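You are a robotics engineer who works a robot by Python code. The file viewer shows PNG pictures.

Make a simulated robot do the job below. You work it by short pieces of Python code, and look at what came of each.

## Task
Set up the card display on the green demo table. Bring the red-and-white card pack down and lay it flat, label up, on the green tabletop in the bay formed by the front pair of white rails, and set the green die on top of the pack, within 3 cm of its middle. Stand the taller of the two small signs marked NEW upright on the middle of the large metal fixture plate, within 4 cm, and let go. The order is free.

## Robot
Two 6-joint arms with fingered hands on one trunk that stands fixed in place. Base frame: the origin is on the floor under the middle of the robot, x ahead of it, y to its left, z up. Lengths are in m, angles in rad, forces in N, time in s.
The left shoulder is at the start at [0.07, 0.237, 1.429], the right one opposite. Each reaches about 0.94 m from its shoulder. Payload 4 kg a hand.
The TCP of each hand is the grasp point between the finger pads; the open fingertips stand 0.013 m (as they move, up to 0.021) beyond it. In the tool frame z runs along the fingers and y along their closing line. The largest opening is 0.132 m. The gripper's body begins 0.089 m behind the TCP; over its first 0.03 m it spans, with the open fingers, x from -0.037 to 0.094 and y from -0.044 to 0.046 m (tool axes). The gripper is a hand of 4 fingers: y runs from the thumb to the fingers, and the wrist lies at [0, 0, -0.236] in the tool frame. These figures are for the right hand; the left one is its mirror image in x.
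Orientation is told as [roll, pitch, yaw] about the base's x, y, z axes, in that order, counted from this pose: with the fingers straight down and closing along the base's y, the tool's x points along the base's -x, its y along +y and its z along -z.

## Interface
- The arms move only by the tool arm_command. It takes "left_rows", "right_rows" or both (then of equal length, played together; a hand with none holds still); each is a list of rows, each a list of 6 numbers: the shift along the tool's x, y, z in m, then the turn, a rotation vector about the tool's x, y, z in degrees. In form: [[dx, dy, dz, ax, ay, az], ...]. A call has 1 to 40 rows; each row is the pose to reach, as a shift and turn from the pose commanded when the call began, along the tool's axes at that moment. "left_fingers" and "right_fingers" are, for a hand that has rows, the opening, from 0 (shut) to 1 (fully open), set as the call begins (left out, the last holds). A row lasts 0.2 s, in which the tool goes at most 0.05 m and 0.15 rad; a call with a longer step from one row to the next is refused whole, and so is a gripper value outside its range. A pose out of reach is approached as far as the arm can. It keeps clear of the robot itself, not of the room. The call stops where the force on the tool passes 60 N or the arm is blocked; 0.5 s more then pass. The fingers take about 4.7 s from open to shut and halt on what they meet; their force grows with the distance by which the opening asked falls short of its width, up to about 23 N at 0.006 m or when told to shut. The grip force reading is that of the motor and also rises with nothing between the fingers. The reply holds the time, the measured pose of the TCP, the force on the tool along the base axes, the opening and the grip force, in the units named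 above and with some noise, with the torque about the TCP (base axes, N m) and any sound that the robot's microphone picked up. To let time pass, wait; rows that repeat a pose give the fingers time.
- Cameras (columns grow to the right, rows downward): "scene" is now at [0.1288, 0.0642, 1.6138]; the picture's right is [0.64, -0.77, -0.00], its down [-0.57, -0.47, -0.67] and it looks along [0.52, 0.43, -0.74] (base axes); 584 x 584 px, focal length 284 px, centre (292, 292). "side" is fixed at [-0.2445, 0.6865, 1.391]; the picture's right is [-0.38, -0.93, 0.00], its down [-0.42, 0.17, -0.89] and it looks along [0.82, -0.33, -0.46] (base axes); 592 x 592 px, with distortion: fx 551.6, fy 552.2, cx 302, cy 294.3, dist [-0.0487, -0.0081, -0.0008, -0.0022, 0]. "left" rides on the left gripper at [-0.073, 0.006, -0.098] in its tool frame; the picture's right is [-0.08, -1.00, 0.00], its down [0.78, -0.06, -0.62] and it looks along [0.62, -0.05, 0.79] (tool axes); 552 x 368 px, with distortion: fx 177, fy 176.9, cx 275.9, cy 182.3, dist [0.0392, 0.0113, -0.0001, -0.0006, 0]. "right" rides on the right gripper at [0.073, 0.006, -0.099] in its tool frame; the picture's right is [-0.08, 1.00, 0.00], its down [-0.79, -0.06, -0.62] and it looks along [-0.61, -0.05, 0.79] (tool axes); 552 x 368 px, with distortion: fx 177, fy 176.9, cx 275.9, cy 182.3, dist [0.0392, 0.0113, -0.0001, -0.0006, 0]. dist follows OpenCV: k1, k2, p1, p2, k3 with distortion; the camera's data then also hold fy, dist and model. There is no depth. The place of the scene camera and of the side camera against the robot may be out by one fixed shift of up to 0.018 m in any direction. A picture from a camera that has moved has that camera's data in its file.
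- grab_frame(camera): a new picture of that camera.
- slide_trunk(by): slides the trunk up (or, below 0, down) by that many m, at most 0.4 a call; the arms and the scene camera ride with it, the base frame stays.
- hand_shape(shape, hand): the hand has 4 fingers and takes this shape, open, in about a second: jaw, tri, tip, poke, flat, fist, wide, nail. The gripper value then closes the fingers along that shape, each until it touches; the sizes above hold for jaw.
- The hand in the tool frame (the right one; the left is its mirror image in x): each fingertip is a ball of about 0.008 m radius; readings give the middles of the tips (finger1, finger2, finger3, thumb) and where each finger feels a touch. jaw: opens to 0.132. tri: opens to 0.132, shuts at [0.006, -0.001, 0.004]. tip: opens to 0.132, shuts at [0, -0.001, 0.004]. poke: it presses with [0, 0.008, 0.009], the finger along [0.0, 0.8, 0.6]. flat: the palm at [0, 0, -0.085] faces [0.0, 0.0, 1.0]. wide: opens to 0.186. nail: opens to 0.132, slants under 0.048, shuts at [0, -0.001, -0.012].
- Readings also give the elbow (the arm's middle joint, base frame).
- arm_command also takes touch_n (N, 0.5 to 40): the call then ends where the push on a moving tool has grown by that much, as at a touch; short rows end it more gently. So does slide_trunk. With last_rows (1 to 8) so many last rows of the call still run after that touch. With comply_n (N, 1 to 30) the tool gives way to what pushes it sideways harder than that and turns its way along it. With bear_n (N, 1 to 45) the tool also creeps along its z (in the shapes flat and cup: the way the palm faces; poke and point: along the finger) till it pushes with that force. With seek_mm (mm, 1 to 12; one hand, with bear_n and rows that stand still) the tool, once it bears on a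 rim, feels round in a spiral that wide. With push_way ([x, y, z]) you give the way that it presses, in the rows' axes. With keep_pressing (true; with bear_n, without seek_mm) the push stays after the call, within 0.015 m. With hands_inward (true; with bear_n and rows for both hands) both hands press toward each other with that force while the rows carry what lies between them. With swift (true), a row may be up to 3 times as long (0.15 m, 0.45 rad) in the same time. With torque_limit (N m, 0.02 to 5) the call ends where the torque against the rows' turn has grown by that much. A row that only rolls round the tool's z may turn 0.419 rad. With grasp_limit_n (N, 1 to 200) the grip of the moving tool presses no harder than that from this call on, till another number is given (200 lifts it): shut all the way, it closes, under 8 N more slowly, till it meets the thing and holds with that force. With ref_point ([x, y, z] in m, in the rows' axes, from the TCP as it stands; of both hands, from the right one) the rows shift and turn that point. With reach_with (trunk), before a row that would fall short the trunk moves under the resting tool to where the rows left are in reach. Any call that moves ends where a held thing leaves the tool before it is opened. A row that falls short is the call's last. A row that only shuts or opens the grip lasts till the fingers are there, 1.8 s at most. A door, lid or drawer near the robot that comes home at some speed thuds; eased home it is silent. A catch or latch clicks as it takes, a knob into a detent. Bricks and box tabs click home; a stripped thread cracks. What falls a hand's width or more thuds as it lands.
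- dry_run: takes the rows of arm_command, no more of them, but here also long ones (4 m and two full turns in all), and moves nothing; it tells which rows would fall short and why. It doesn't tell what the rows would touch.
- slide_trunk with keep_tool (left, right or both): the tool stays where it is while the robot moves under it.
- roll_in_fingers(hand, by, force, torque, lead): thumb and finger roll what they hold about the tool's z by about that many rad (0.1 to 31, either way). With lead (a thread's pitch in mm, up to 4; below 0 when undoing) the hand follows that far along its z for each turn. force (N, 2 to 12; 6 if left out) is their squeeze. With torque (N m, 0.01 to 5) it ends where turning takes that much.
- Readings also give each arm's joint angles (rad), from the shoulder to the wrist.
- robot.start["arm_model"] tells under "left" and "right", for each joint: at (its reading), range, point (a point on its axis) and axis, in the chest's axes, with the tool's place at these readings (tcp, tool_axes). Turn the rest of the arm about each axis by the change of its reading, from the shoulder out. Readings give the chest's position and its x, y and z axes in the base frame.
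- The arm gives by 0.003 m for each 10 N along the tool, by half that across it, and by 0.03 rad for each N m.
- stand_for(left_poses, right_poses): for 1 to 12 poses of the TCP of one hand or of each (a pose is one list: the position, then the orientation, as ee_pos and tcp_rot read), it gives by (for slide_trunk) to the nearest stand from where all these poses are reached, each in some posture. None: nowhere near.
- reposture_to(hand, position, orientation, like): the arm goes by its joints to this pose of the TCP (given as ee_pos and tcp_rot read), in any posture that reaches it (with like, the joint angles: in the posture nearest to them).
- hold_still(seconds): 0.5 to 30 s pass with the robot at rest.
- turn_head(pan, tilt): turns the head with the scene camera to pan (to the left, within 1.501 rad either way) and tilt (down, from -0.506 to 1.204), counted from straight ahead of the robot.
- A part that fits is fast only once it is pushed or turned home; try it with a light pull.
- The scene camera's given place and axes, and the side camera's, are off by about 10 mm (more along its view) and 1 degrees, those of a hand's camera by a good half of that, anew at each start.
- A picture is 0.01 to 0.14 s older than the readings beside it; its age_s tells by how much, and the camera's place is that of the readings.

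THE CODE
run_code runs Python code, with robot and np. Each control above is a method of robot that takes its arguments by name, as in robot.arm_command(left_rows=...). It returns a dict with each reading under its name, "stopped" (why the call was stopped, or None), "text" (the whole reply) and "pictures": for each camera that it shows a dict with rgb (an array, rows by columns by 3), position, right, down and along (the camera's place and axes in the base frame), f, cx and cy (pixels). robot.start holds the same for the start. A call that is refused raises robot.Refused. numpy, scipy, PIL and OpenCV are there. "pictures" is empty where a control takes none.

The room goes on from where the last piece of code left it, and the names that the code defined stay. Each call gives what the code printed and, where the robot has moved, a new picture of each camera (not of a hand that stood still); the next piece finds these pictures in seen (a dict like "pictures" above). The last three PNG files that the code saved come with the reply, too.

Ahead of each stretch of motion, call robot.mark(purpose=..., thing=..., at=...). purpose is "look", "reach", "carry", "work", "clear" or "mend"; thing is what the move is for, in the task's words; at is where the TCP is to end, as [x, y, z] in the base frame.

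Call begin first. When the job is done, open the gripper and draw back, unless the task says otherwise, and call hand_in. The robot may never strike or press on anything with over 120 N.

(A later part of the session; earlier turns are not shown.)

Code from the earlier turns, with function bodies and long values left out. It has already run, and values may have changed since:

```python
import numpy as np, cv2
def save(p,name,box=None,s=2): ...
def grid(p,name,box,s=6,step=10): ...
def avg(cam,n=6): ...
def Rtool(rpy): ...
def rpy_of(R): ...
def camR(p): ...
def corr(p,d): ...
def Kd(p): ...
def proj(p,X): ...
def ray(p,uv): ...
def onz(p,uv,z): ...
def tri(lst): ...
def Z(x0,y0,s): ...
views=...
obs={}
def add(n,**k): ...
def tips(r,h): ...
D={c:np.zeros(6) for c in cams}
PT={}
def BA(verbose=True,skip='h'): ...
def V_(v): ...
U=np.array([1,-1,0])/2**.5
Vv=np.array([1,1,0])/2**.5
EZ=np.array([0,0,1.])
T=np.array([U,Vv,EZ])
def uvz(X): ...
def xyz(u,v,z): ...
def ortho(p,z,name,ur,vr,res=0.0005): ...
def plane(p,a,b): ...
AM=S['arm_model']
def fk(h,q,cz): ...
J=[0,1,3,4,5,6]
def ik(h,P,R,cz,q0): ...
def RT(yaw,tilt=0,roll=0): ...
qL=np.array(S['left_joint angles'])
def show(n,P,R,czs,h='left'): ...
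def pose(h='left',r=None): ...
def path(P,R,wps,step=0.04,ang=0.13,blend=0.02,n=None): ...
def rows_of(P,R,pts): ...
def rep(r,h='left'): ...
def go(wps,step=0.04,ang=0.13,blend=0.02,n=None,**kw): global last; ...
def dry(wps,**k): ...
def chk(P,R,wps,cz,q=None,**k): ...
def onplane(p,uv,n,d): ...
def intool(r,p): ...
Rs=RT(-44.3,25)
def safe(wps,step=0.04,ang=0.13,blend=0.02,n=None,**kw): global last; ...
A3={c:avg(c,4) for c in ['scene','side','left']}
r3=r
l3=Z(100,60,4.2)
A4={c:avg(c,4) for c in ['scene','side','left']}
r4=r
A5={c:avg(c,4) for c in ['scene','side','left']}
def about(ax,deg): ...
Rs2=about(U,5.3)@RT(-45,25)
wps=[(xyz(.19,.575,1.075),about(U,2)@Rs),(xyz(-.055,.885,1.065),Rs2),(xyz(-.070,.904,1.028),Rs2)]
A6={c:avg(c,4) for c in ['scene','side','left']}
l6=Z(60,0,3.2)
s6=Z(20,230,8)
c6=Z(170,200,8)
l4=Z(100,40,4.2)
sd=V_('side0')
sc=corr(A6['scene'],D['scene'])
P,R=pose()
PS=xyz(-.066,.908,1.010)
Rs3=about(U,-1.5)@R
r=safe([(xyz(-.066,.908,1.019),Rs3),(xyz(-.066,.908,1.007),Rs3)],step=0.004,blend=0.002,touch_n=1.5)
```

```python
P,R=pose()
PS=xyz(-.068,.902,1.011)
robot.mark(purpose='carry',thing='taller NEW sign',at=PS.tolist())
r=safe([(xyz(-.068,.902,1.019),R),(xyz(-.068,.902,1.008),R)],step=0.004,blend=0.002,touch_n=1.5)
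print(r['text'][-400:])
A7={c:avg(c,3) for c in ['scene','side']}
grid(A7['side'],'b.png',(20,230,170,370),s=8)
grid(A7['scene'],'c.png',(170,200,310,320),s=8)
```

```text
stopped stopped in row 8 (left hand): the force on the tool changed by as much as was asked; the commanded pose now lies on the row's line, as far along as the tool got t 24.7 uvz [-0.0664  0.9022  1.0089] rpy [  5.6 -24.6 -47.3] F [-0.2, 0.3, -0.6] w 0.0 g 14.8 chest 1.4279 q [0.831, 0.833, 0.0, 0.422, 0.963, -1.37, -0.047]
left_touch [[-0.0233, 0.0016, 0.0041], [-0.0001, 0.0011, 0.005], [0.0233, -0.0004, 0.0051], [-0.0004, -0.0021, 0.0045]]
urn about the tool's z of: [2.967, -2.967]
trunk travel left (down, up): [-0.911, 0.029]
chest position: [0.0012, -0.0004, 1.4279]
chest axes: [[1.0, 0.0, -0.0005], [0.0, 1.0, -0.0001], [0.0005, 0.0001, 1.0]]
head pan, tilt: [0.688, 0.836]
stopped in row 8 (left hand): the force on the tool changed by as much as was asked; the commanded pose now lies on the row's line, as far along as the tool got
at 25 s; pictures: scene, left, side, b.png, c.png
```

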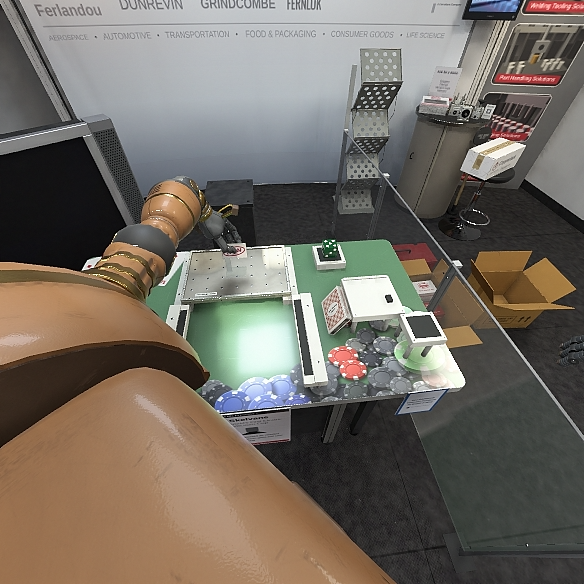

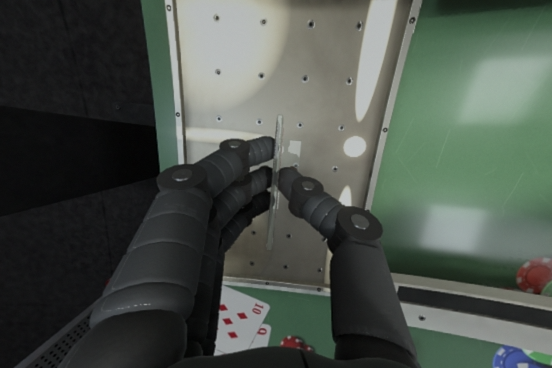

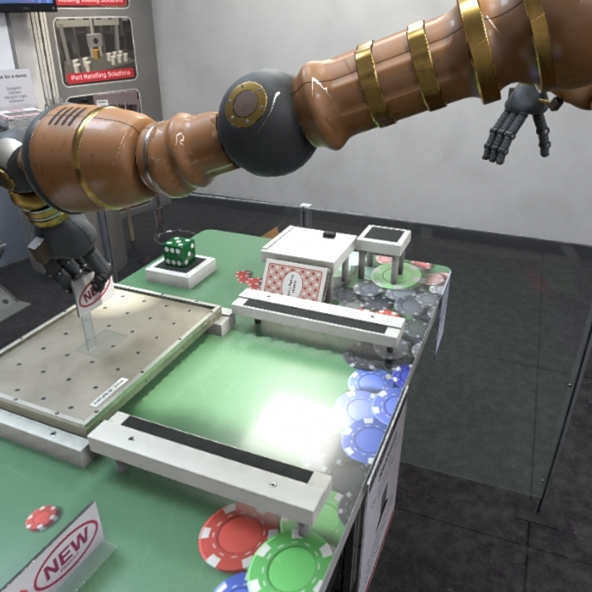

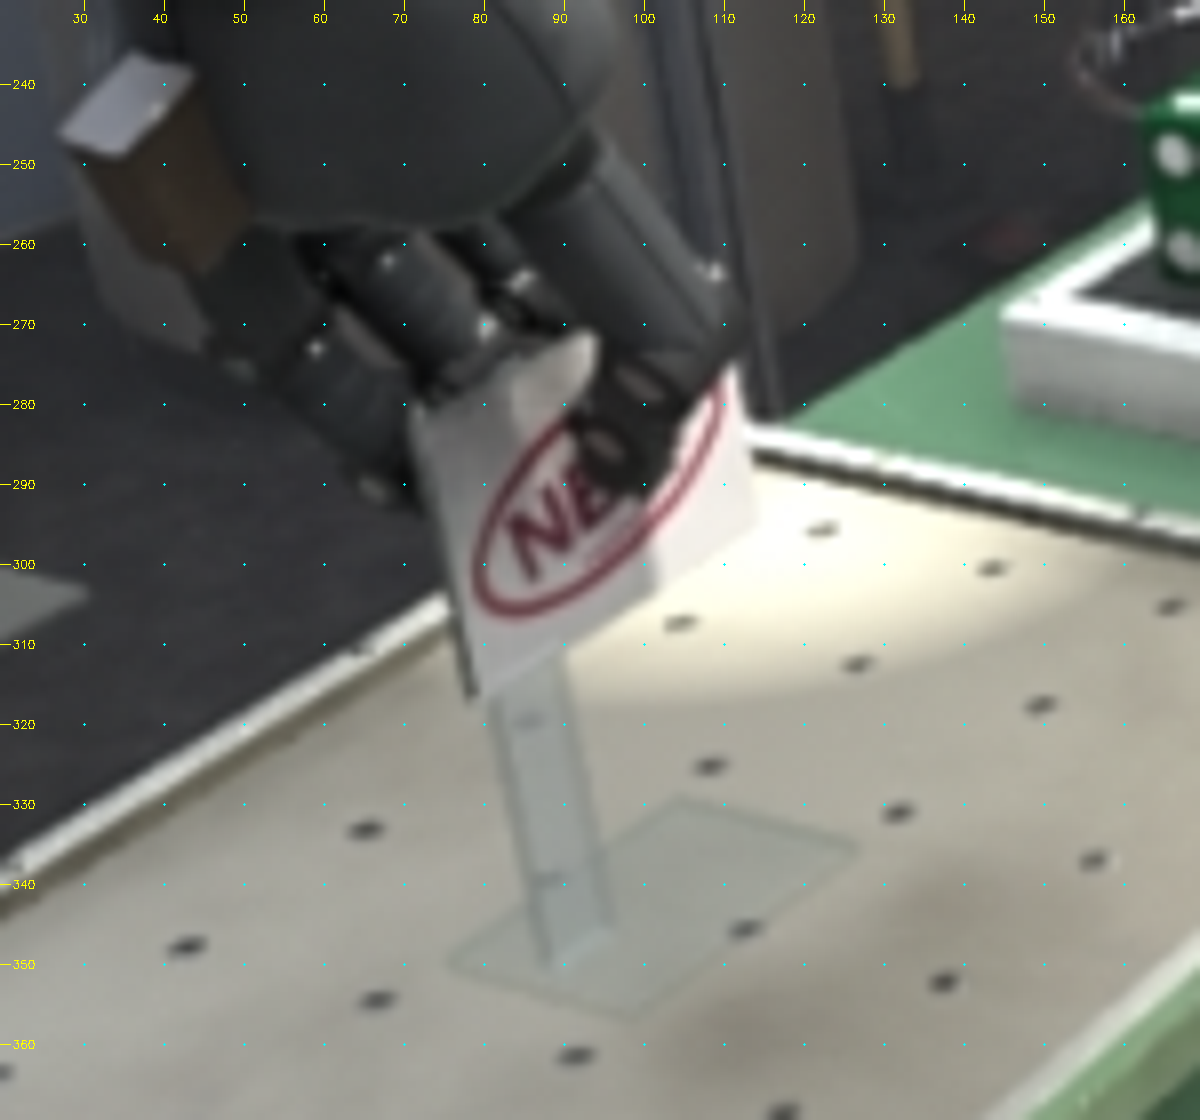

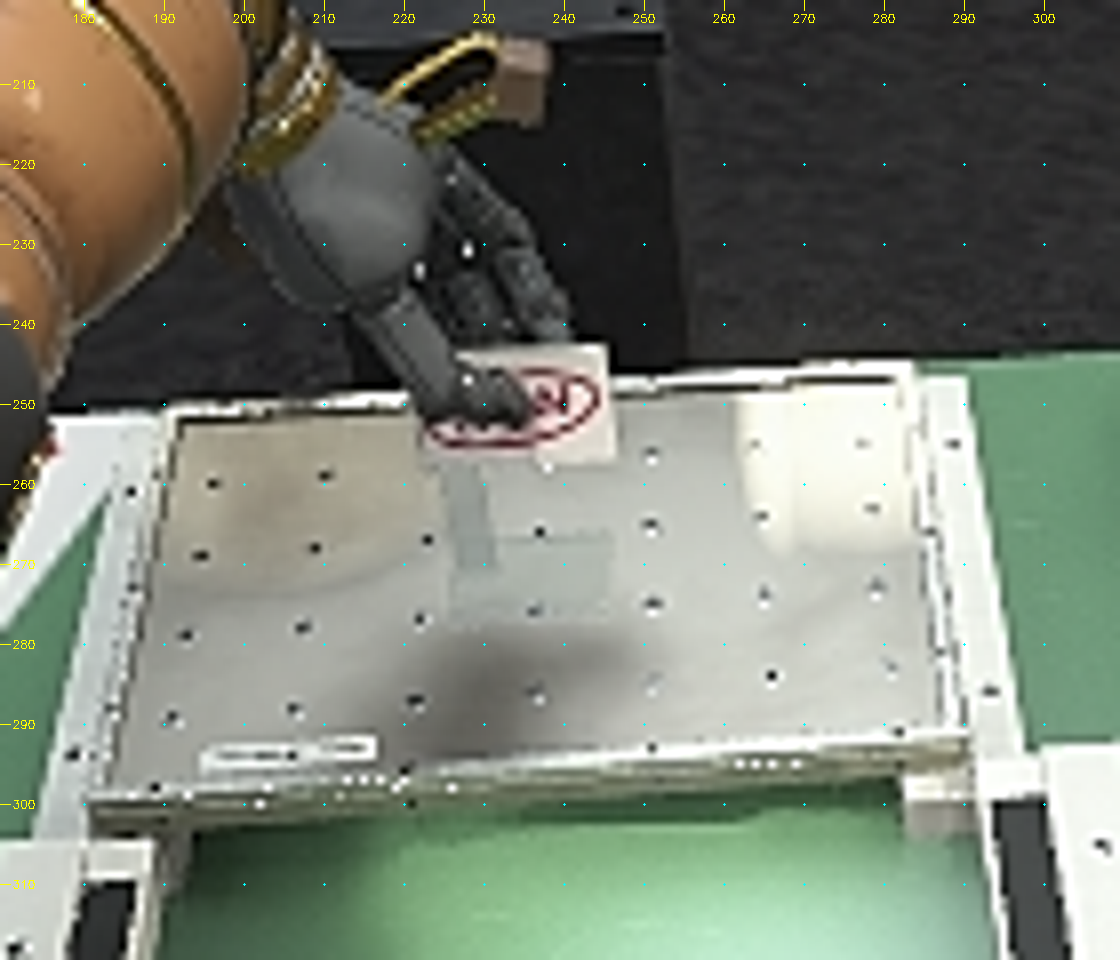

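```python
P,R=pose()
robot.mark(purpose='clear',thing='taller NEW sign',at=xyz(-.068,.897,1.075).tolist())
last=r=robot.arm_command(left_rows=[[0]*6],left_fingers=0.25);rep(r)
A8={c:avg(c,3) for c in ['scene','side','left']};r8=r
for rr,AA,zz,th,fi in [(r4,A4,l4,[(1093,762),(875,610)],[(347,566),(565,437)]),(r3,A3,l3,[(1201,710),(976,539)],[(206,494),(438,349)])]:
    ct=intool(rr,AA['left']);print([onplane(ct,zz(*a),np.array([1.,0,0]),-0.010)[1:] for a in th],[onplane(ct,zz(*a),np.array([1.,0,0]),-0.033)[1:] for a in fi])
def hand_pts(w):
    ip=lambda a:np.interp(w,[0,.032,.07,.112],a)
    th=np.array([[0,-(.0093+w/2),.004,.0088],[0,-ip([.017,.032,.049,.065]),-.016,.0098],[0,-ip([.038,.050,.061,.063]),-ip([.040,.044,.049,.05]),.011],[0,-.025,-.09,.012]])
    fs=[np.array([[x,.008+w/2,.005,.008],[x,ip([.026,.041,.052,.065]),-.015,.0085],[x,ip([.039,.051,.057,.06]),-ip([.042,.045,.049,.051]),.0095],[x,.03,-.09,.011]]) for x in(-.023,0,.023)]
    pts=[];lab=[]
    for nm,c in zip(['th','f1','f2','f3'],[th]+fs):
        for i in range(3):
            for t in np.linspace(0,1,5)[:-1]: pts.append(c[i]*(1-t)+c[i+1]*t);lab.append(nm+'_%d'%i)
    for p in [[0,0,-.125,.048],[.02,.025,-.105,.022],[-.02,.025,-.105,.022],[.015,-.022,-.105,.022],[-.015,-.022,-.105,.022],[0,0,-.18,.035],[0,0,-.236,.05],[-.08,.006,-.107,.018],[.042,0,-.12,.014]]: pts.append(p);lab.append('body')
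    return np.array(pts),lab
def dbox(X,lo,hi):
    q=np.maximum(np.array(lo)-X,X-np.array(hi));return np.linalg.norm(np.maximum(q,0),axis=1)+np.minimum(q.max(1),0)
def dcyl(X,u,v,rad,top): return np.maximum(np.hypot(X[:,0]-u,X[:,1]-v)-rad,X[:,2]-top)
OBS={'table':lambda X:dbox(X,[-.7,.44,.84],[.545,1.06,.860]),'stand':lambda X:dbox(X,[.2745,.625,.9305],[.428,.782,.957]),'leg':lambda X:dcyl(X,.290,.640,.008,.94),
'rail':lambda X:dbox(X,[.11,.457,.899],[.172,.763,.921]),'railL':lambda X:dbox(X,[-.272,.455,.899],[-.21,.76,.921]),'small':lambda X:dbox(X,[.408,.524,.86],[.507,.622,.957]),
'plate':lambda X:dbox(X,[-.27,.77,.86],[.14,1.05,.909]),'sign':lambda X:dbox(X,[-.11,.897,.9],[-.022,.906,1.03]),'pad':lambda X:dbox(X,[.224,.926,.86],[.335,1.04,.892]),'lowsign':lambda X:dbox(X,[-.5,.65,.86],[-.345,.70,.93])}
def clear(P,R,w,extra={}):
    h,lab=hand_pts(w);X=uvz(P+h[:,:3]@R.T);out={}
    for k,f in {**OBS,**extra}.items():
        d=f(X)-h[:,3];i=d.argmin();out[k]=(round(float(d[i]),4),lab[i])
    return out
al=np.radians(59.2);e_=np.array([np.cos(al),0,np.sin(al)]);n_=np.array([-np.sin(al),0,np.cos(al)]);v_=np.array([0,1.,0])
B0=np.array([.2283,.6328,.860])   # back-bottom-near corner
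PK={'pack':lambda X:dbox((X-B0)@np.array([e_,v_,n_]).T,[0,0,0],[.089,.1275,.02])}
def endgrasp(s,dep,beta,roll=0,yaw=0,off=0):
    b=np.radians(beta);z=(np.cos(b)*v_-np.sin(b)*e_)@T;y=n_@T;R=np.array([np.cross(y,z),y,z]).T
    R=R@about([1,0,0],yaw)@about([0,0,1],roll)
    C=(B0+s*e_+dep*v_+(.010+off)*n_)@T
    return C-R@np.array([0,-.0007,.0045]),R
res=[]
for dep in (.014,.018,.022,.026):
  for yaw in (0,8):
    best=[]
    for s in np.arange(.028,.056,.003):
        for beta in (10,15,20,25,30,35,40):
            c=clear(*endgrasp(s,dep,beta,0,yaw,.001),.029);m=min(a[0] for a in c.values());best.append((m,round(s,3),beta,{k:a for k,a in c.items() if a[0]<.015}))
    best.sort(key=lambda a:-a[0]);print(dep,yaw)
    for b in best[:3]: print('   ',b)
```

```text
stopped None t 26.0 uvz [-0.0664  0.9021  1.0089] rpy [  5.6 -24.6 -47.3] F [0.4, 0.5, -0.4] w 0.0312 g 0.1 chest 1.4279 q [0.831, 0.833, 0.0, 0.422, 0.963, -1.37, -0.049]
[array([-0.0406, -0.0393]), array([-0.0185, -0.0132])] [array([ 0.0388, -0.0414]), array([ 0.0247, -0.0121])]
[array([-0.0519, -0.0419]), array([-0.033 , -0.0129])] [array([ 0.0515, -0.0423]), array([ 0.0414, -0.0107])]
0.014 0
    (0.0089, np.float64(0.034), 20, {'table': (0.0133, 'th_2'), 'leg': (0.009, 'th_1'), 'rail': (0.0089, 'f3_2')})
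    (0.0086, np.float64(0.031), 25, {'table': (0.0118, 'th_0'), 'leg': (0.0086, 'th_1'), 'rail': (0.0098, 'f3_2')})
    (0.0083, np.float64(0.028), 30, {'table': (0.0093, 'th_0'), 'leg': (0.0083, 'th_1'), 'rail': (0.0106, 'f3_2')})
0.014 8
    (0.009, np.float64(0.037), 30, {'leg': (0.0093, 'th_1'), 'rail': (0.009, 'f3_2')})
    (0.0086, np.float64(0.034), 35, {'leg': (0.0086, 'th_1'), 'rail': (0.0098, 'f3_1')})
    (0.0084, np.float64(0.028), 40, {'table': (0.0113, 'th_0'), 'leg': (0.0088, 'th_1'), 'rail': (0.0084, 'f3_2')})
0.018 0
    (0.0074, np.float64(0.028), 25, {'table': (0.0092, 'th_0'), 'leg': (0.0074, 'th_1'), 'rail': (0.0082, 'f3_2')})
    (0.0073, np.float64(0.031), 20, {'table': (0.0107, 'th_2'), 'leg': (0.0076, 'th_1'), 'rail': (0.0073, 'f3_2')})
    (0.0066, np.float64(0.04), 10, {'table': (0.0094, 'body'), 'leg': (0.0066, 'th_1'), 'rail': (0.0072, 'f3_2')})
0.018 8
    (0.0073, np.float64(0.04), 25, {'leg': (0.0073, 'th_1'), 'rail': (0.0081, 'f3_2')})
    (0.0072, np.float64(0.043), 20, {'leg': (0.0072, 'th_0'), 'rail': (0.0073, 'f3_2')})
    (0.007, np.float64(0.031), 35, {'table': (0.0136, 'th_0'), 'leg': (0.007, 'th_1'), 'rail': (0.0076, 'f3_2')})
0.022 0
    (0.0058, np.float64(0.028), 20, {'table': (0.0082, 'th_2'), 'leg': (0.0061, 'th_1'), 'rail': (0.0058, 'f3_2')})
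    (0.0055, np.float64(0.034), 15, {'table': (0.0099, 'th_2'), 'leg': (0.0055, 'th_1'), 'rail': (0.0065, 'f3_2')})
    (0.0055, np.float64(0.037), 10, {'table': (0.0068, 'body'), 'leg': (0.0055, 'th_1'), 'rail': (0.0056, 'f3_2')})
0.022 8
    (0.0058, np.float64(0.037), 25, {'leg': (0.0058, 'th_1'), 'rail': (0.006, 'f3_2')})
    (0.0054, np.float64(0.028), 35, {'table': (0.011, 'th_0'), 'leg': (0.0054, 'th_1'), 'rail': (0.0055, 'f3_2')})
    (0.0053, np.float64(0.034), 30, {'leg': (0.0053, 'th_1'), 'rail': (0.0068, 'f3_2')})
0.026 0
    (0.0041, np.float64(0.034), 10, {'table': (0.0042, 'body'), 'leg': (0.0044, 'th_1'), 'rail': (0.0041, 'f3_2')})
    (0.004, np.float64(0.031), 15, {'table': (0.0073, 'th_2'), 'leg': (0.004, 'th_1'), 'rail': (0.0049, 'f3_2')})
    (0.0035, np.float64(0.028), 20, {'table': (0.0082, 'th_2'), 'leg': (0.0035, 'th_1'), 'rail': (0.0058, 'f3_2')})
0.026 8
    (0.0043, np.float64(0.043), 15, {'leg': (0.0043, 'th_1'), 'rail': (0.0046, 'f3_2')})
    (0.0042, np.float64(0.034), 25, {'leg': (0.005, 'th_1'), 'rail': (0.0042, 'f3_2')})
    (0.0041, np.float64(0.046), 10, {'leg': (0.0045, 'th_1'), 'rail': (0.0041, 'f3_2')})
at 26 s; pictures: scene, left, side
```

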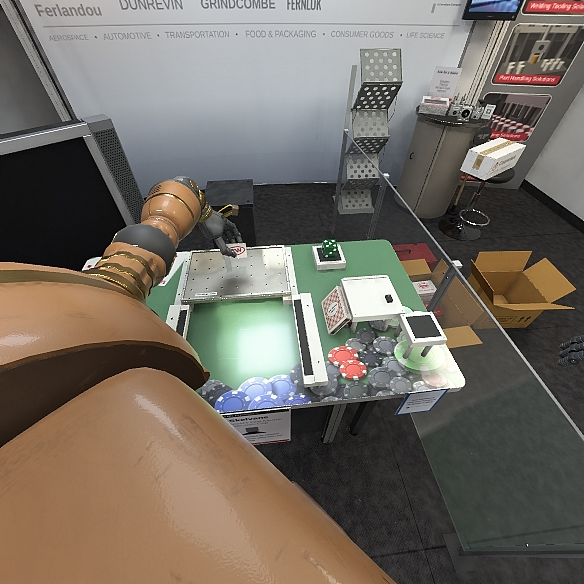

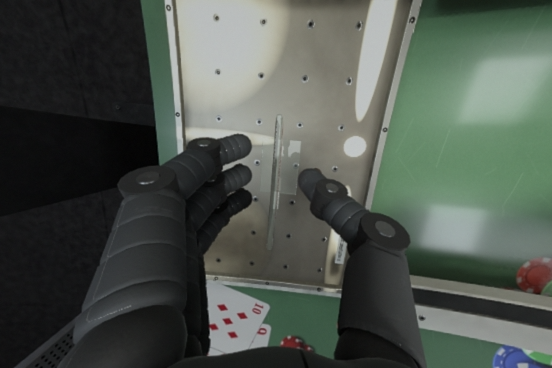

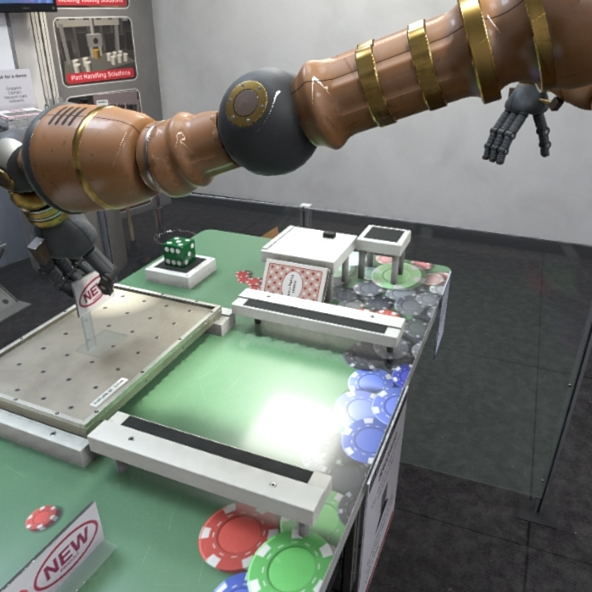

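```python
def packframe(alpha,uB,dv,dz=0,yaw=0):
    a=np.radians(alpha);e=np.array([np.cos(a),0,np.sin(a)]);n=np.array([-np.sin(a),0,np.cos(a)])
    return xyz(uB,B0[1]+dv,.860+dz),about(EZ,yaw)@np.array([e@T,v_@T,n@T]).T
def carry(H,F0,F1):
    Rr=F1[1]@F0[1].T;return F1[0]+Rr@(H[0]-F0[0]),Rr@H[1]
F0=packframe(59.2,B0[0],0)
HG=endgrasp(.033,.019,21,0,0,.001)
pre=(HG[0]-.04*HG[1][:,2],HG[1])
HU=carry(HG,F0,packframe(90,.247,-.09))
RT45=RT(45)
HT=(xyz(.237,B0[1]-.09+.064,.928),RT45)
RL=about(Vv,-62)@RT45;print(uvz(RL.T))
HL=(xyz(-.075,.62,.905),RL)
P,R=pose()
seq=[(xyz(-.068,.897,1.075),R),(xyz(.15,.66,1.04),RT(20,45)),(pre[0]+[0,0,.06],pre[1]),pre,HG,HU,HT,(HT[0]+[0,0,.1],RT45),(xyz(.02,.62,1.01),about(Vv,-40)@RT45),HL]
q=np.array(last['left_joint angles'])
for p,Rr in seq:
    q,e=ik('left',p,Rr,1.428,q);pts=fk('left',q,1.428)[2]
    print(uvz(p).round(3),np.degrees(rpy_of(Rr)).round(0),'err %.4f'%e,q[J].round(2),'elbow xyz',pts[3].round(3),'wrist',uvz(pts[5]).round(3),{k:a for k,a in clear(p,Rr,.029).items() if a[0]<.02})
dry(seq)
```

```text
[[ 0.     -1.      0.    ]
 [-0.4695 -0.     -0.8829]
 [ 0.8829 -0.     -0.4695]]
[-0.068  0.897  1.075] [  6. -25. -47.] err 0.0000 [ 0.72  0.91  0.72  1.05 -1.51  0.13] elbow xyz [0.239 0.52  1.284] wrist [-0.167  0.878  1.289] {}
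[0.15 0.66 1.04] [ -0. -45.  20.] err 0.0000 [-0.01  0.3   2.06 -0.03 -1.32  2.04] elbow xyz [0.097 0.342 1.085] wrist [0.079 0.509 1.207] {}
[0.243 0.61  0.968] [ 59. -53.  -8.] err 0.0000 [ 0.12 -0.36  1.35 -1.62 -1.06  2.49] elbow xyz [0.142 0.11  1.099] wrist [0.287 0.39  1.041] {'stand': (0.0071, 'th_0')}
[0.243 0.61  0.908] [ 59. -53.  -8.] err 0.0000 [ 0.17 -0.31  1.11 -1.67 -1.07  2.71] elbow xyz [0.16  0.127 1.098] wrist [0.287 0.39  0.981] {'rail': (0.0174, 'f3_2')}
[0.236 0.648 0.896] [ 59. -53.  -8.] err 0.0000 [ 0.25 -0.24  1.01 -1.61 -1.05  2.75] elbow xyz [0.186 0.153 1.098] wrist [0.279 0.427 0.968] {'table': (0.0131, 'th_2'), 'leg': (0.0059, 'th_1'), 'rail': (0.0088, 'f3_2')}
[0.235 0.558 0.895] [  0. -69.  45.] err 0.0128 [-0.07 -0.37  1.43 -1.56 -0.81  3.  ] elbow xyz [0.078 0.108 1.093] wrist [0.231 0.343 0.995] {'table': (0.0033, 'f3_0'), 'rail': (0.0039, 'f2_2')}
[0.237 0.607 0.928] [ 0.  0. 45.] err 0.0000 [ 0.46  0.05  1.33  0.05 -1.79  2.34] elbow xyz [0.256 0.256 1.121] wrist [0.237 0.607 1.164] {'stand': (0.0078, 'th_1'), 'leg': (0.0156, 'th_1')}
[0.237 0.607 1.028] [ 0.  0. 45.] err 0.0091 [ 0.51  0.06  1.53  0.06 -2.01  2.35] elbow xyz [0.274 0.259 1.132] wrist [0.233 0.604 1.259] {}
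[0.02 0.62 1.01] [-40.   0.  45.] err 0.0047 [-0.71  1.57  1.85  2.2  -0.37  1.98] elbow xyz [0.094 0.595 1.408] wrist [-0.129  0.624  1.189] {}
[-0.075  0.62   0.905] [-62.   0.  45.] err 0.0000 [-0.52  0.97  1.27  2.56 -0.92  1.08] elbow xyz [-0.002  0.532  1.236] wrist [-0.284  0.62   1.016] {'table': (0.0086, 'f1_1'), 'railL': (0.0013, 'body')}
left hand would fall short: row 3, 4, 5, 6, 7, 8, 9, 10 (row 3: the arm would meet the robot's body; short by 0.069 m and 0.419 rad; another posture of the arm reaches the last pose; with reach_with the robot looks for a place from which the rows are in reach)
left fingertips at the last pose, as now bent (base frame): [[0.395, 0.513, 0.88], [0.38, 0.496, 0.879], [0.363, 0.48, 0.879], [0.395, 0.481, 0.925]]
at 26 s; pictures: scene, side
```

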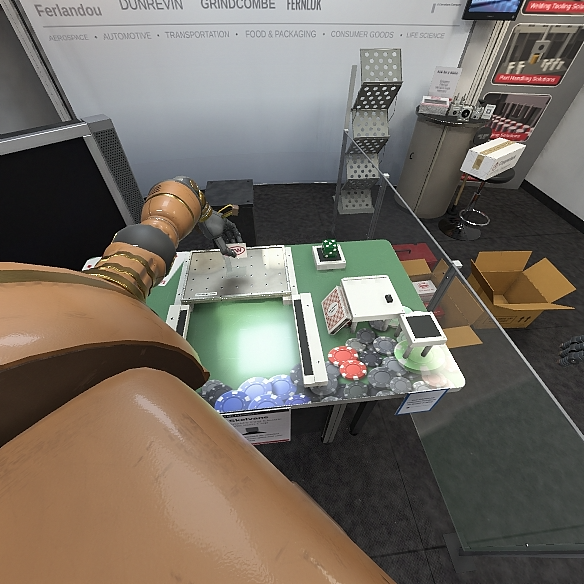

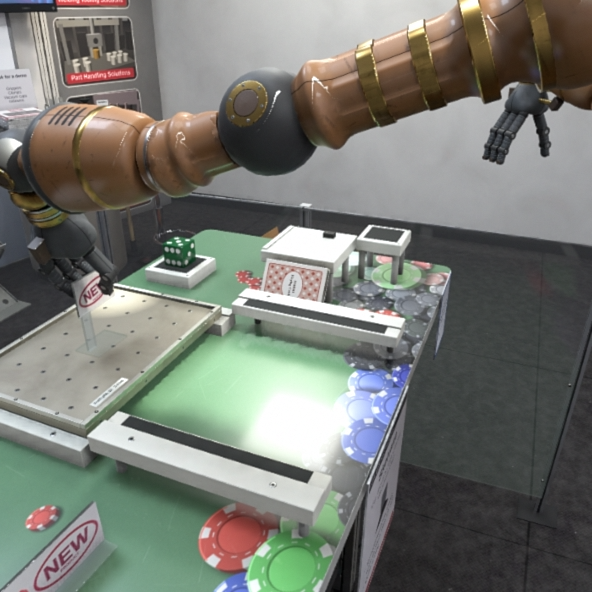

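```python
def P6(H): return np.r_[H[0],rpy_of(H[1])].tolist()
def sf(Hs,h='left'):
    r=robot.stand_for(**{h+'_poses':[P6(H) for H in Hs]});return r
r_=sf([pre,HG]);print({k:v for k,v in r_.items() if k!='pictures'})
def dr(wps):
    P,R=pose();return robot.dry_run(left_rows=rows_of(P,R,wps))['text'].split('\n')[0][:130]
for beta,yaw,s in [(21,0,.033),(21,10,.04),(21,20,.046),(30,10,.036),(30,20,.042),(40,10,.03),(40,20,.036),(50,15,.028),(50,25,.034),(30,30,.05)]:
    H=endgrasp(s,.017,beta,0,yaw,.001);pr=(H[0]-.03*Vv,H[1])
    q,e=ik('left',*pr,1.428,np.array([.2,-.2,0,1.1,-1.4,-1,2.7]));pts=fk('left',q,1.428)[2]
    print(beta,yaw,s,q[J].round(2),pts[3].round(3),{k:a for k,a in clear(*H,.029).items() if a[0]<.015})
    print('    ',dr(seq[:2]+[H,pr]),'| by',sf([pr,H]).get('by'))
```

```text
{'stopped': None, 'text': 'by: -0.8', 'by': -0.8}
21 0 0.033 [ 0.18 -0.29  1.08 -1.66 -1.06  2.74] [0.163 0.135 1.096] {'table': (0.0131, 'th_2'), 'leg': (0.0071, 'th_1'), 'rail': (0.0088, 'f3_2')}
     left hand would fall short: row 3, 4 (row 3: the arm would meet the robot's body; short by 0.068 m and 0.314 rad; the last pose is | by -0.8
21 10 0.04 [ 0.07 -0.27  1.3  -1.47 -0.88  2.53] [0.127 0.14  1.086] {'leg': (0.0094, 'th_0'), 'rail': (0.0043, 'f3_2')}
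     left hand would fall short: row 3, 4 (row 3: the arm would meet the robot's body; short by 0.045 m and 0.175 rad; the last pose is | by -0.8
21 20 0.046 [ 0.   -0.23  1.47 -1.18 -0.75  2.28] [0.102 0.154 1.08 ] {'leg': (0.0097, 'th_0'), 'rail': (0.0026, 'f3_2')}
     left hand would fall short: row 3, 4 (row 3: the arm would meet the robot's body; short by 0.009 m and 0.017 rad; the last pose is | by -0.7
30 10 0.036 [ 0.12 -0.28  1.32 -1.28 -1.    2.39] [0.144 0.139 1.09 ] {'leg': (0.0087, 'th_1'), 'rail': (0.0065, 'f3_2')}
     left hand would fall short: row 3, 4 (row 3: the arm would meet the robot's body; short by 0.042 m and 0.14 rad; the last pose is  | by -0.7
30 20 0.042 [ 0.05 -0.23  1.49 -1.01 -0.9   2.18] [0.12  0.153 1.082] {'leg': (0.01, 'th_0'), 'rail': (0.0042, 'f3_2')}
     left hand would fall short: row 3, 4 (row 3: the arm would meet the robot's body; short by 0.009 m and 0.017 rad; the last pose is | by -0.6
40 10 0.03 [ 0.19 -0.26  1.31 -1.1  -1.16  2.31] [0.167 0.145 1.094] {'table': (0.0135, 'th_0'), 'leg': (0.0071, 'th_1'), 'rail': (0.008, 'f3_1')}
     left hand would fall short: row 3, 4 (row 3: the arm would meet the robot's body; short by 0.036 m and 0.105 rad; no clear posture | by None
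40 20 0.036 [ 0.12 -0.22  1.48 -0.86 -1.08  2.14] [0.144 0.159 1.085] {'stand': (0.0134, 'th_1'), 'leg': (0.0099, 'th_1'), 'rail': (0.004, 'f3_1')}
     left hand would fall short: row 4 (row 4: the arm would meet the robot's body; short by 0.028 m and 0.0 rad; no clear posture reac | by None
50 15 0.028 [ 0.23 -0.21  1.37 -0.83 -1.29  2.2 ] [0.182 0.162 1.094] {'table': (0.0138, 'th_0'), 'stand': (0.0099, 'th_2'), 'leg': (0.0051, 'th_1'), 'rail': (0.0066, 'f3_1')}
     left hand would fall short: row 4 (row 4: the arm would meet the robot's body; short by 0.028 m and 0.0 rad; no clear posture reac | by None
50 25 0.034 [ 0.17 -0.15  1.51 -0.6  -1.24  2.08] [0.162 0.182 1.085] {'stand': (0.0044, 'th_1'), 'leg': (0.0083, 'th_1'), 'rail': (0.0025, 'f3_1')}
     every row is in reach | by 0.0
30 30 0.05 [ 0.01 -0.17  1.61 -0.69 -0.86  1.97] [0.105 0.177 1.075] {'stand': (0.0074, 'th_1'), 'leg': (0.0085, 'th_0'), 'rail': (0.0048, 'f3_1')}
     every row is in reach | by 0.0
at 26 s; pictures: scene, side
```

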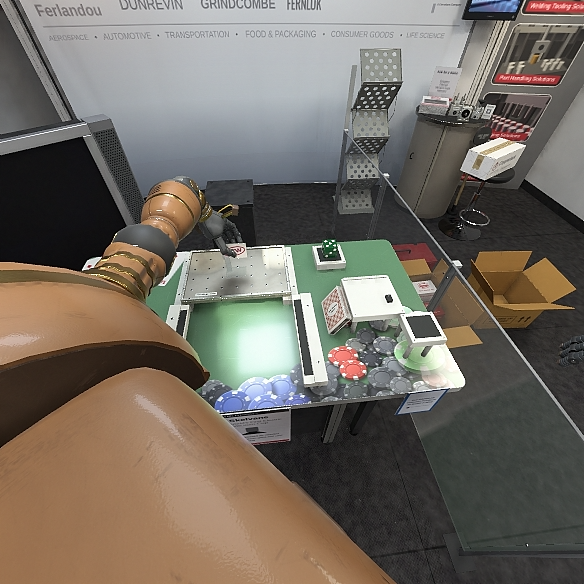

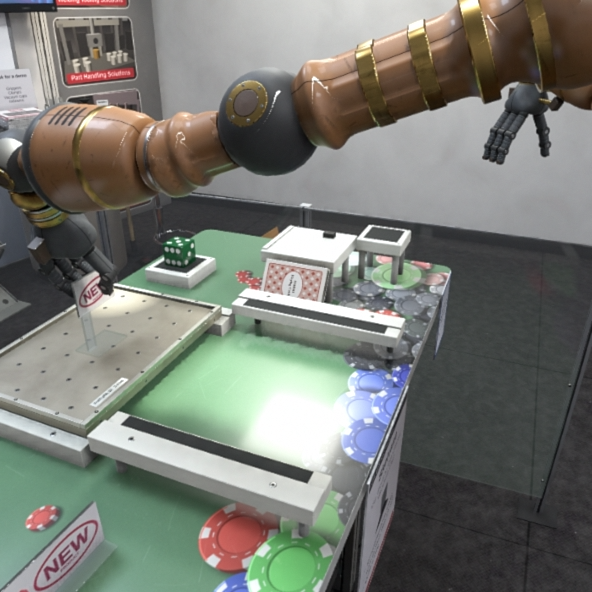

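```python
for beta,yaw in [(38,0),(38,8),(20,0)]:
    H=endgrasp(.033,.018,beta,0,yaw,.001);print(beta,yaw,sf([H],'right')['text'],sf([H],'left')['text'])
P,R=pose()
print(robot.dry_run(left_rows=rows_of(P,R,seq[:2]+[HG]))['text'])
rng=np.random.default_rng(0);rg=np.array(AM['left']['range'])
for cz in (1.456,1.428,1.3,1.2,1.1,1.0):
    sol=set()
    for i in range(25):
        q,e=ik('left',*HG,cz,rng.uniform(rg[:,0],rg[:,1]))
        if e<.002: sol.add(tuple(q[J].round(2).tolist()))
    print(cz,sol)
```

```text
38 0 by: None by: -0.6
38 8 by: None by: -0.6
20 0 by: None by: -0.8
left hand would fall short: row 3 (row 3: the arm would meet the robot's body; short by 0.067 m and 0.314 rad; the last pose is in reach with the trunk moved by -0.7 m; with reach_with the robot looks for a place from which the rows are in reach)
left fingertips at the last pose, as now bent (base frame): [[0.624, 0.308, 0.925], [0.611, 0.31, 0.906], [0.598, 0.312, 0.887], [0.641, 0.278, 0.881]]
1.456 {(0.3, -0.22, 0.85, 1.49, 1.06, -0.27), (0.3, -0.22, 0.85, -1.66, -1.06, 2.87)}
1.428 {(0.25, -0.24, 1.01, -1.61, -1.05, 2.75), (0.25, -0.24, 1.01, 1.53, 1.05, -0.4)}
1.3 {(0.16, -0.32, 1.48, -1.48, -1.07, 2.29), (0.16, -0.32, 1.48, 1.66, 1.07, -0.85)}
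1.2 {(0.2, -0.4, 1.72, -1.42, -1.11, 2.0), (0.2, -0.4, 1.72, 1.72, 1.11, -1.15)}
1.1 set()
1.0 set()
at 26 s; pictures: scene, side
```

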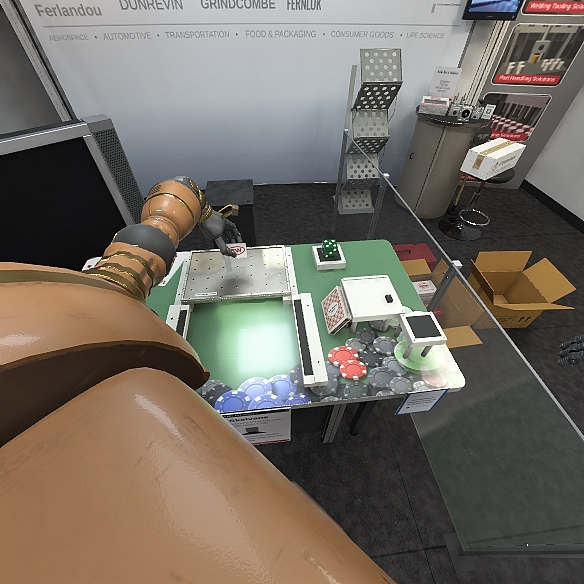

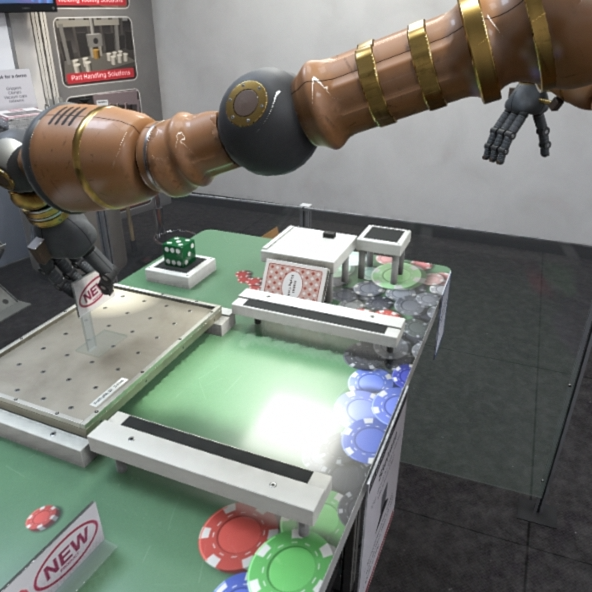

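```python
import re,time
def first_bad(wps):
    P,R=pose();t=robot.dry_run(left_rows=rows_of(P,R,wps))['text']
    if t.startswith('every row'): return None,''
    m=re.search(r'\(row (\d+): ([^;]*)',t);return int(m.group(1))-1,m.group(2)
t0=time.time()
for q1,q4 in [(0.0,1.5),(0.1,1.3),(0.15,1.1),(0.2,1.3),(0.2,1.05),(0.3,0.9),(0.3,1.2),(0.4,1.0)]:
    q2s=np.arange(-.12,-.36,-.01)
    w=[fk('left',[q1,a,0,q4,-1.3,-1.05,2.5],1.4279)[:2] for a in q2s]
    i,why=first_bad(seq[:2]+w);print(q1,q4,None if i is None else round(q2s[i-2],2),i,why)
print(time.time()-t0)
```

```text
0.0 1.5 -0.18 8 the arm would meet the robot's body
0.1 1.3 -0.18 8 the arm would meet the robot's body
0.15 1.1 -0.17 7 the arm would meet the robot's body
0.2 1.3 -0.17 7 the arm would meet the robot's body
0.2 1.05 -0.17 7 the arm would meet the robot's body
0.3 0.9 -0.17 7 the arm would meet the robot's body
0.3 1.2 -0.17 7 the arm would meet the robot's body
0.4 1.0 -0.19 9 the arm would meet the robot's body
1.8214781284332275
at 26 s; pictures: scene, side
```

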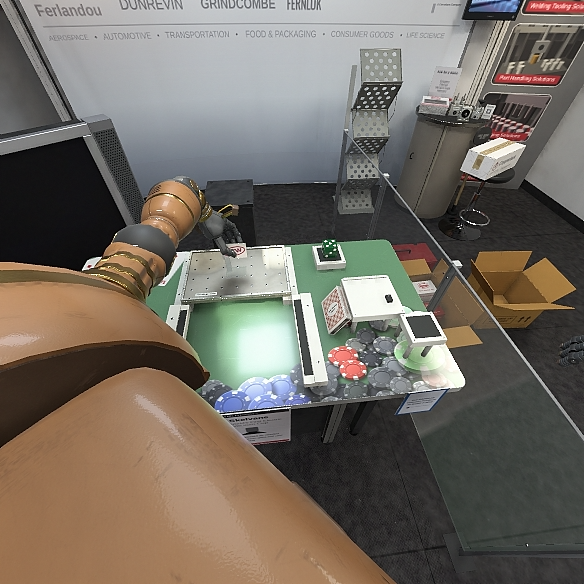

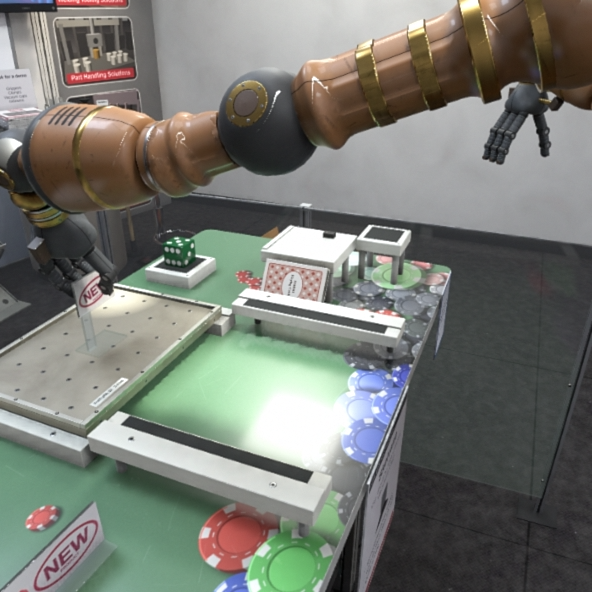

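```python
from scipy.optimize import minimize
cz=1.4279
def q2_of(P,R,cz=cz):
    w=P-.2363*R[:,2]-np.array([.0704,.2367,cz+.0003]);L=np.linalg.norm(w)
    return np.arcsin(np.clip(w[1]/np.interp(L,_L,_A),-1,1))
_q=np.linspace(2.4,.2,40);_L=[];_A=[]
for a in _q:
    w=fk('left',[.2,.3,0,a,0,0,0],0)[2][5]-np.array([.0704,.2367,.0003]);_L.append(np.linalg.norm(w));_A.append(w[1]/np.sin(.3))
print(q2_of(*HG))
def mc(H,w,extra={}): return min(a[0] for a in clear(*H,w,extra).values())
for tdep in (.016,.019,.022):
  out=[]
  for beta in (0,5,10,15,20,25,30,35,40):
    for s in np.arange(.028,.06,.002):
        for psi in np.arange(0,25,1.):
            H=endgrasp(s,tdep+.018*np.tan(np.radians(psi)),beta,0,psi,0)
            if q2_of(*H)>-.165: break
        out.append((beta,mc(H,.028),round(s,3),psi,{k:a for k,a in clear(*H,.028).items() if a[0]<.012}))
  print(tdep)
  for beta in (0,5,10,15,20,25,30,35,40): print('  ',max([o for o in out if o[0]==beta],key=lambda o:o[1]))
```

```text
-0.23591422428839548
0.016
   (0, 0.0026, np.float64(0.058), np.float64(13.0), {'leg': (0.0038, 'th_0'), 'rail': (0.0026, 'body')})
   (5, 0.004, np.float64(0.058), np.float64(17.0), {'leg': (0.004, 'th_0'), 'rail': (0.0044, 'body')})
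   (10, 0.0049, np.float64(0.054), np.float64(19.0), {'leg': (0.0057, 'th_0'), 'rail': (0.0049, 'f3_2')})
   (15, 0.0053, np.float64(0.052), np.float64(20.0), {'leg': (0.0061, 'th_0'), 'rail': (0.0053, 'f3_2')})
   (20, 0.0057, np.float64(0.05), np.float64(21.0), {'leg': (0.0065, 'th_0'), 'rail': (0.0057, 'f3_2')})
   (25, 0.0063, np.float64(0.048), np.float64(21.0), {'leg': (0.0063, 'th_0'), 'rail': (0.0067, 'f3_2')})
   (30, 0.0061, np.float64(0.046), np.float64(21.0), {'stand': (0.01, 'th_1'), 'leg': (0.0061, 'th_0'), 'rail': (0.0076, 'f3_1')})
   (35, 0.0058, np.float64(0.04), np.float64(20.0), {'stand': (0.0119, 'th_1'), 'leg': (0.0066, 'th_1'), 'rail': (0.0058, 'f3_2')})
   (40, 0.0054, np.float64(0.036), np.float64(18.0), {'stand': (0.0119, 'th_1'), 'leg': (0.0054, 'th_1'), 'rail': (0.0065, 'f3_1')})
0.019
   (0, 0.0035, np.float64(0.054), np.float64(11.0), {'leg': (0.0049, 'th_0'), 'rail': (0.0035, 'body')})
   (5, 0.0042, np.float64(0.056), np.float64(15.0), {'leg': (0.0042, 'th_0'), 'rail': (0.0048, 'body')})
   (10, 0.0051, np.float64(0.054), np.float64(18.0), {'leg': (0.0051, 'th_0'), 'rail': (0.0053, 'f3_2')})
   (15, 0.0053, np.float64(0.052), np.float64(19.0), {'leg': (0.0053, 'th_0'), 'rail': (0.0058, 'f3_2')})
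   (20, 0.0055, np.float64(0.05), np.float64(20.0), {'leg': (0.0055, 'th_0'), 'rail': (0.0063, 'f3_2')})
   (25, 0.0057, np.float64(0.048), np.float64(21.0), {'stand': (0.0108, 'th_1'), 'leg': (0.0057, 'th_0'), 'rail': (0.0067, 'f3_2')})
   (30, 0.0053, np.float64(0.044), np.float64(20.0), {'stand': (0.0111, 'th_1'), 'leg': (0.0053, 'th_1'), 'rail': (0.0065, 'f3_2')})
   (35, 0.0047, np.float64(0.038), np.float64(19.0), {'leg': (0.0054, 'th_1'), 'rail': (0.0047, 'f3_2')})
   (40, 0.0041, np.float64(0.032), np.float64(17.0), {'leg': (0.0047, 'th_1'), 'rail': (0.0041, 'f3_2')})
0.022
   (0, 0.0041, np.float64(0.054), np.float64(10.0), {'leg': (0.0041, 'th_0'), 'rail': (0.0042, 'body')})
   (5, 0.0044, np.float64(0.054), np.float64(14.0), {'leg': (0.0044, 'th_0'), 'rail': (0.0044, 'f3_2')})
   (10, 0.0043, np.float64(0.054), np.float64(17.0), {'leg': (0.0043, 'th_0'), 'rail': (0.0057, 'f3_2')})
   (15, 0.0046, np.float64(0.052), np.float64(18.0), {'leg': (0.0046, 'th_0'), 'rail': (0.0063, 'f3_2')})
   (20, 0.005, np.float64(0.048), np.float64(19.0), {'leg': (0.0055, 'th_1'), 'rail': (0.005, 'f3_2')})
   (25, 0.0044, np.float64(0.046), np.float64(19.0), {'leg': (0.0044, 'th_1'), 'rail': (0.0061, 'f3_2')})
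   (30, 0.0042, np.float64(0.042), np.float64(19.0), {'leg': (0.0042, 'th_1'), 'rail': (0.0054, 'f3_2')})
   (35, 0.0038, np.float64(0.036), np.float64(18.0), {'leg': (0.0043, 'th_1'), 'rail': (0.0038, 'f3_2')})
   (40, 0.0028, np.float64(0.028), np.float64(15.0), {'leg': (0.0035, 'th_1'), 'rail': (0.0028, 'f3_2')})
at 26 s; pictures: none, as the robot has not moved
```

```python
def hand_pts(w):
    ip=lambda a:np.interp(w,[0,.032,.07,.112,.132],a)
    th=np.array([[0,-(.0095+w/2),.004,.009],[0,-ip([.018,.033,.050,.067,.071]),-.015,.0098],[0,-ip([.040,.051,.062,.064,.060]),-ip([.039,.043,.048,.049,.046]),.011],[0,-.025,-.09,.012]])
    fs=[np.array([[x,.008+w/2,.005,.008],[x,ip([.025,.041,.052,.065,.068]),-ip([.012,.013,.016,.018,.018]),.0085],[x,ip([.039,.051,.057,.06,.058]),-ip([.042,.044,.048,.05,.049]),.0095],[x,.03,-.09,.011]]) for x in(-.023,0,.023)]
    pts=[];lab=[]
    for nm,c in zip(['th','f1','f2','f3'],[th]+fs):
        for i in range(3):
            for t in np.linspace(0,1,5)[:-1]: pts.append(c[i]*(1-t)+c[i+1]*t);lab.append(nm+'_%d'%i)
    for p in [[0,0,-.13,.046],[.02,.025,-.105,.022],[-.02,.025,-.105,.022],[.015,-.022,-.105,.022],[-.015,-.022,-.105,.022],[0,0,-.18,.035],[0,0,-.236,.05],[-.08,.006,-.107,.018],[.042,0,-.12,.014]]: pts.append(p);lab.append('body')
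    return np.array(pts),lab
def packobs(F): return {'pack':lambda X:dbox((X@T-F[0])@F[1],[0,0,0],[.089,.1275,.02])}
TH=np.array([0,-.0757,.004])
def thumb_at(u,v,z,R): return xyz(u,v,z)-R@TH,R
RP=about(Vv,17)@RT45
for nm,H,F in [('above',thumb_at(.195,.6965,.93,RP),F0),('start',thumb_at(.197,.6965,.8715,RP),F0),('end',thumb_at(.231,.6965,.8715,RP),packframe(79,.258,0)),('end90',thumb_at(.222,.6965,.885,RP),packframe(90,.258,0)),('far',thumb_at(.248,.778,.897,RP),packframe(90,.258,0)),('pushed',thumb_at(.248,.68,.897,RP),packframe(90,.258,-.09))]:
    q,e=ik('left',*H,cz,qL);print(nm,uvz(H[0]),'%.4f'%e,q[J].round(2),{k:a for k,a in clear(*H,.132,packobs(F)).items() if a[0]<.025})
P,R=pose()
w1=[(xyz(-.068,.899,1.075),R)]
w2=[(xyz(.04,.79,1.085),RT(0,8)),thumb_at(.195,.6965,1.0,RP),thumb_at(.195,.6965,.935,RP)]
def chk2(wps,w,extra={},P=None,R=None,cz_=None,lim=.03,**k):
    if P is None: P,R=pose()
    q=np.array(last['left_joint angles']);c=cz_ or last['chest position'][2]
    for p,r in path(P,R,wps,**k):
        q,e=ik('left',p,r,c,q);pts=fk('left',q,c)[2]
        print(uvz(p).round(3),'%.4f'%e,q[J].round(2),'elb',uvz(pts[3]).round(2),{k_:a for k_,a in clear(p,r,w,extra).items() if a[0]<lim})
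chk2(w1+w2,.08,packobs(F0),blend=.01)
print(first_bad(w1+w2+[thumb_at(.197,.6965,.8715,RP),thumb_at(.231,.6965,.8715,RP),thumb_at(.248,.778,.897,RP)]))
```

```text
above [0.1238 0.6965 0.956 ] 0.0000 [ 0.58  0.23  1.15 -0.05 -1.92  2.2 ] {'rail': (0.0155, 'th_0')}
start [0.1258 0.6965 0.8975] 0.0000 [ 0.59  0.21  0.97 -0.06 -1.75  2.22] {'table': (0.0026, 'th_0'), 'rail': (0.0138, 'th_2'), 'pack': (0.0054, 'th_0')}
end [0.1598 0.6965 0.8975] 0.0000 [ 0.68  0.15  0.83 -0.11 -1.71  2.24] {'table': (0.0026, 'th_0'), 'rail': (0.0072, 'f3_0'), 'pack': (-0.0001, 'th_0')}
end90 [0.1508 0.6965 0.911 ] 0.0000 [ 0.65  0.17  0.92 -0.1  -1.76  2.23] {'table': (0.0161, 'th_0'), 'rail': (0.0221, 'f2_0'), 'pack': (0.0051, 'th_1')}
far [0.1768 0.778  0.923 ] 0.0142 [ 1.07  0.2   0.18 -0.15 -1.38  2.21] {'stand': (0.0158, 'th_1'), 'rail': (0.0116, 'f3_0'), 'plate': (0.0228, 'f1_0'), 'pack': (0.0067, 'th_2')}
pushed [0.1768 0.68   0.923 ] 0.0000 [ 0.66  0.12  0.95 -0.13 -1.8   2.25] {'stand': (0.0158, 'th_1'), 'rail': (0.0116, 'f3_0'), 'pack': (-0.0013, 'th_2')}
[-0.067  0.901  1.022] 0.0000 [ 0.8   0.84  0.49  0.98 -1.4  -0.01] elb [-0.17  0.54  1.29] {}
[-0.067  0.9    1.048] 0.0000 [ 0.76  0.88  0.61  1.01 -1.46  0.07] elb [-0.18  0.54  1.28] {}
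[-0.063  0.894  1.075] 0.0000 [ 0.69  0.91  0.77  1.05 -1.51  0.21] elb [-0.2   0.53  1.28] {}
[-0.047  0.878  1.077] 0.0000 [ 0.59  0.92  0.96  1.05 -1.51  0.46] elb [-0.21  0.52  1.26] {}
[-0.031  0.862  1.078] 0.0000 [ 0.53  0.91  1.1   1.02 -1.54  0.69] elb [-0.22  0.51  1.25] {'sign': (0.0296, 'f3_0')}
[-0.015  0.846  1.08 ] 0.0000 [ 0.5   0.89  1.2   0.95 -1.58  0.89] elb [-0.22  0.51  1.24] {}
[0.001 0.83  1.081] 0.0000 [ 0.49  0.85  1.28  0.88 -1.64  1.08] elb [-0.21  0.51  1.23] {}
[0.017 0.813 1.083] 0.0000 [ 0.5   0.8   1.34  0.8  -1.71  1.24] elb [-0.2   0.5   1.22] {}
[0.033 0.797 1.084] 0.0000 [ 0.52  0.74  1.38  0.72 -1.79  1.39] elb [-0.18  0.5   1.21] {}
[0.047 0.783 1.08 ] 0.0000 [ 0.53  0.68  1.42  0.62 -1.86  1.52] elb [-0.16  0.49  1.2 ] {}
[0.059 0.769 1.072] 0.0000 [ 0.53  0.61  1.44  0.5  -1.91  1.64] elb [-0.14  0.49  1.19] {}
[0.071 0.755 1.063] 0.0000 [ 0.54  0.53  1.44  0.38 -1.96  1.74] elb [-0.11  0.48  1.18] {}
[0.083 0.742 1.055] 0.0000 [ 0.56  0.46  1.43  0.27 -2.    1.84] elb [-0.09  0.47  1.17] {}
[0.095 0.728 1.046] 0.0079 [ 0.56  0.4   1.41  0.18 -2.01  1.94] elb [-0.07  0.46  1.17] {}
[0.108 0.715 1.037] 0.0157 [ 0.57  0.33  1.37  0.08 -2.01  2.04] elb [-0.05  0.45  1.16] {}
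[0.12  0.701 1.028] 0.0219 [ 0.6   0.27  1.3  -0.02 -2.01  2.14] elb [-0.03  0.44  1.16] {}
[0.124 0.697 1.   ] 0.0075 [ 0.6   0.24  1.23 -0.05 -2.01  2.18] elb [-0.02  0.44  1.16] {}
[0.124 0.696 0.974] 0.0000 [ 0.59  0.23  1.19 -0.05 -1.97  2.19] elb [-0.02  0.43  1.16] {'rail': (0.0255, 'th_0')}
[0.124 0.696 0.961] 0.0000 [ 0.59  0.23  1.16 -0.05 -1.94  2.2 ] elb [-0.02  0.43  1.15] {'rail': (0.0127, 'th_0')}
(2, 'joint 5 at its end (1 is at the shoulder)')
at 26 s; pictures: scene, side
```

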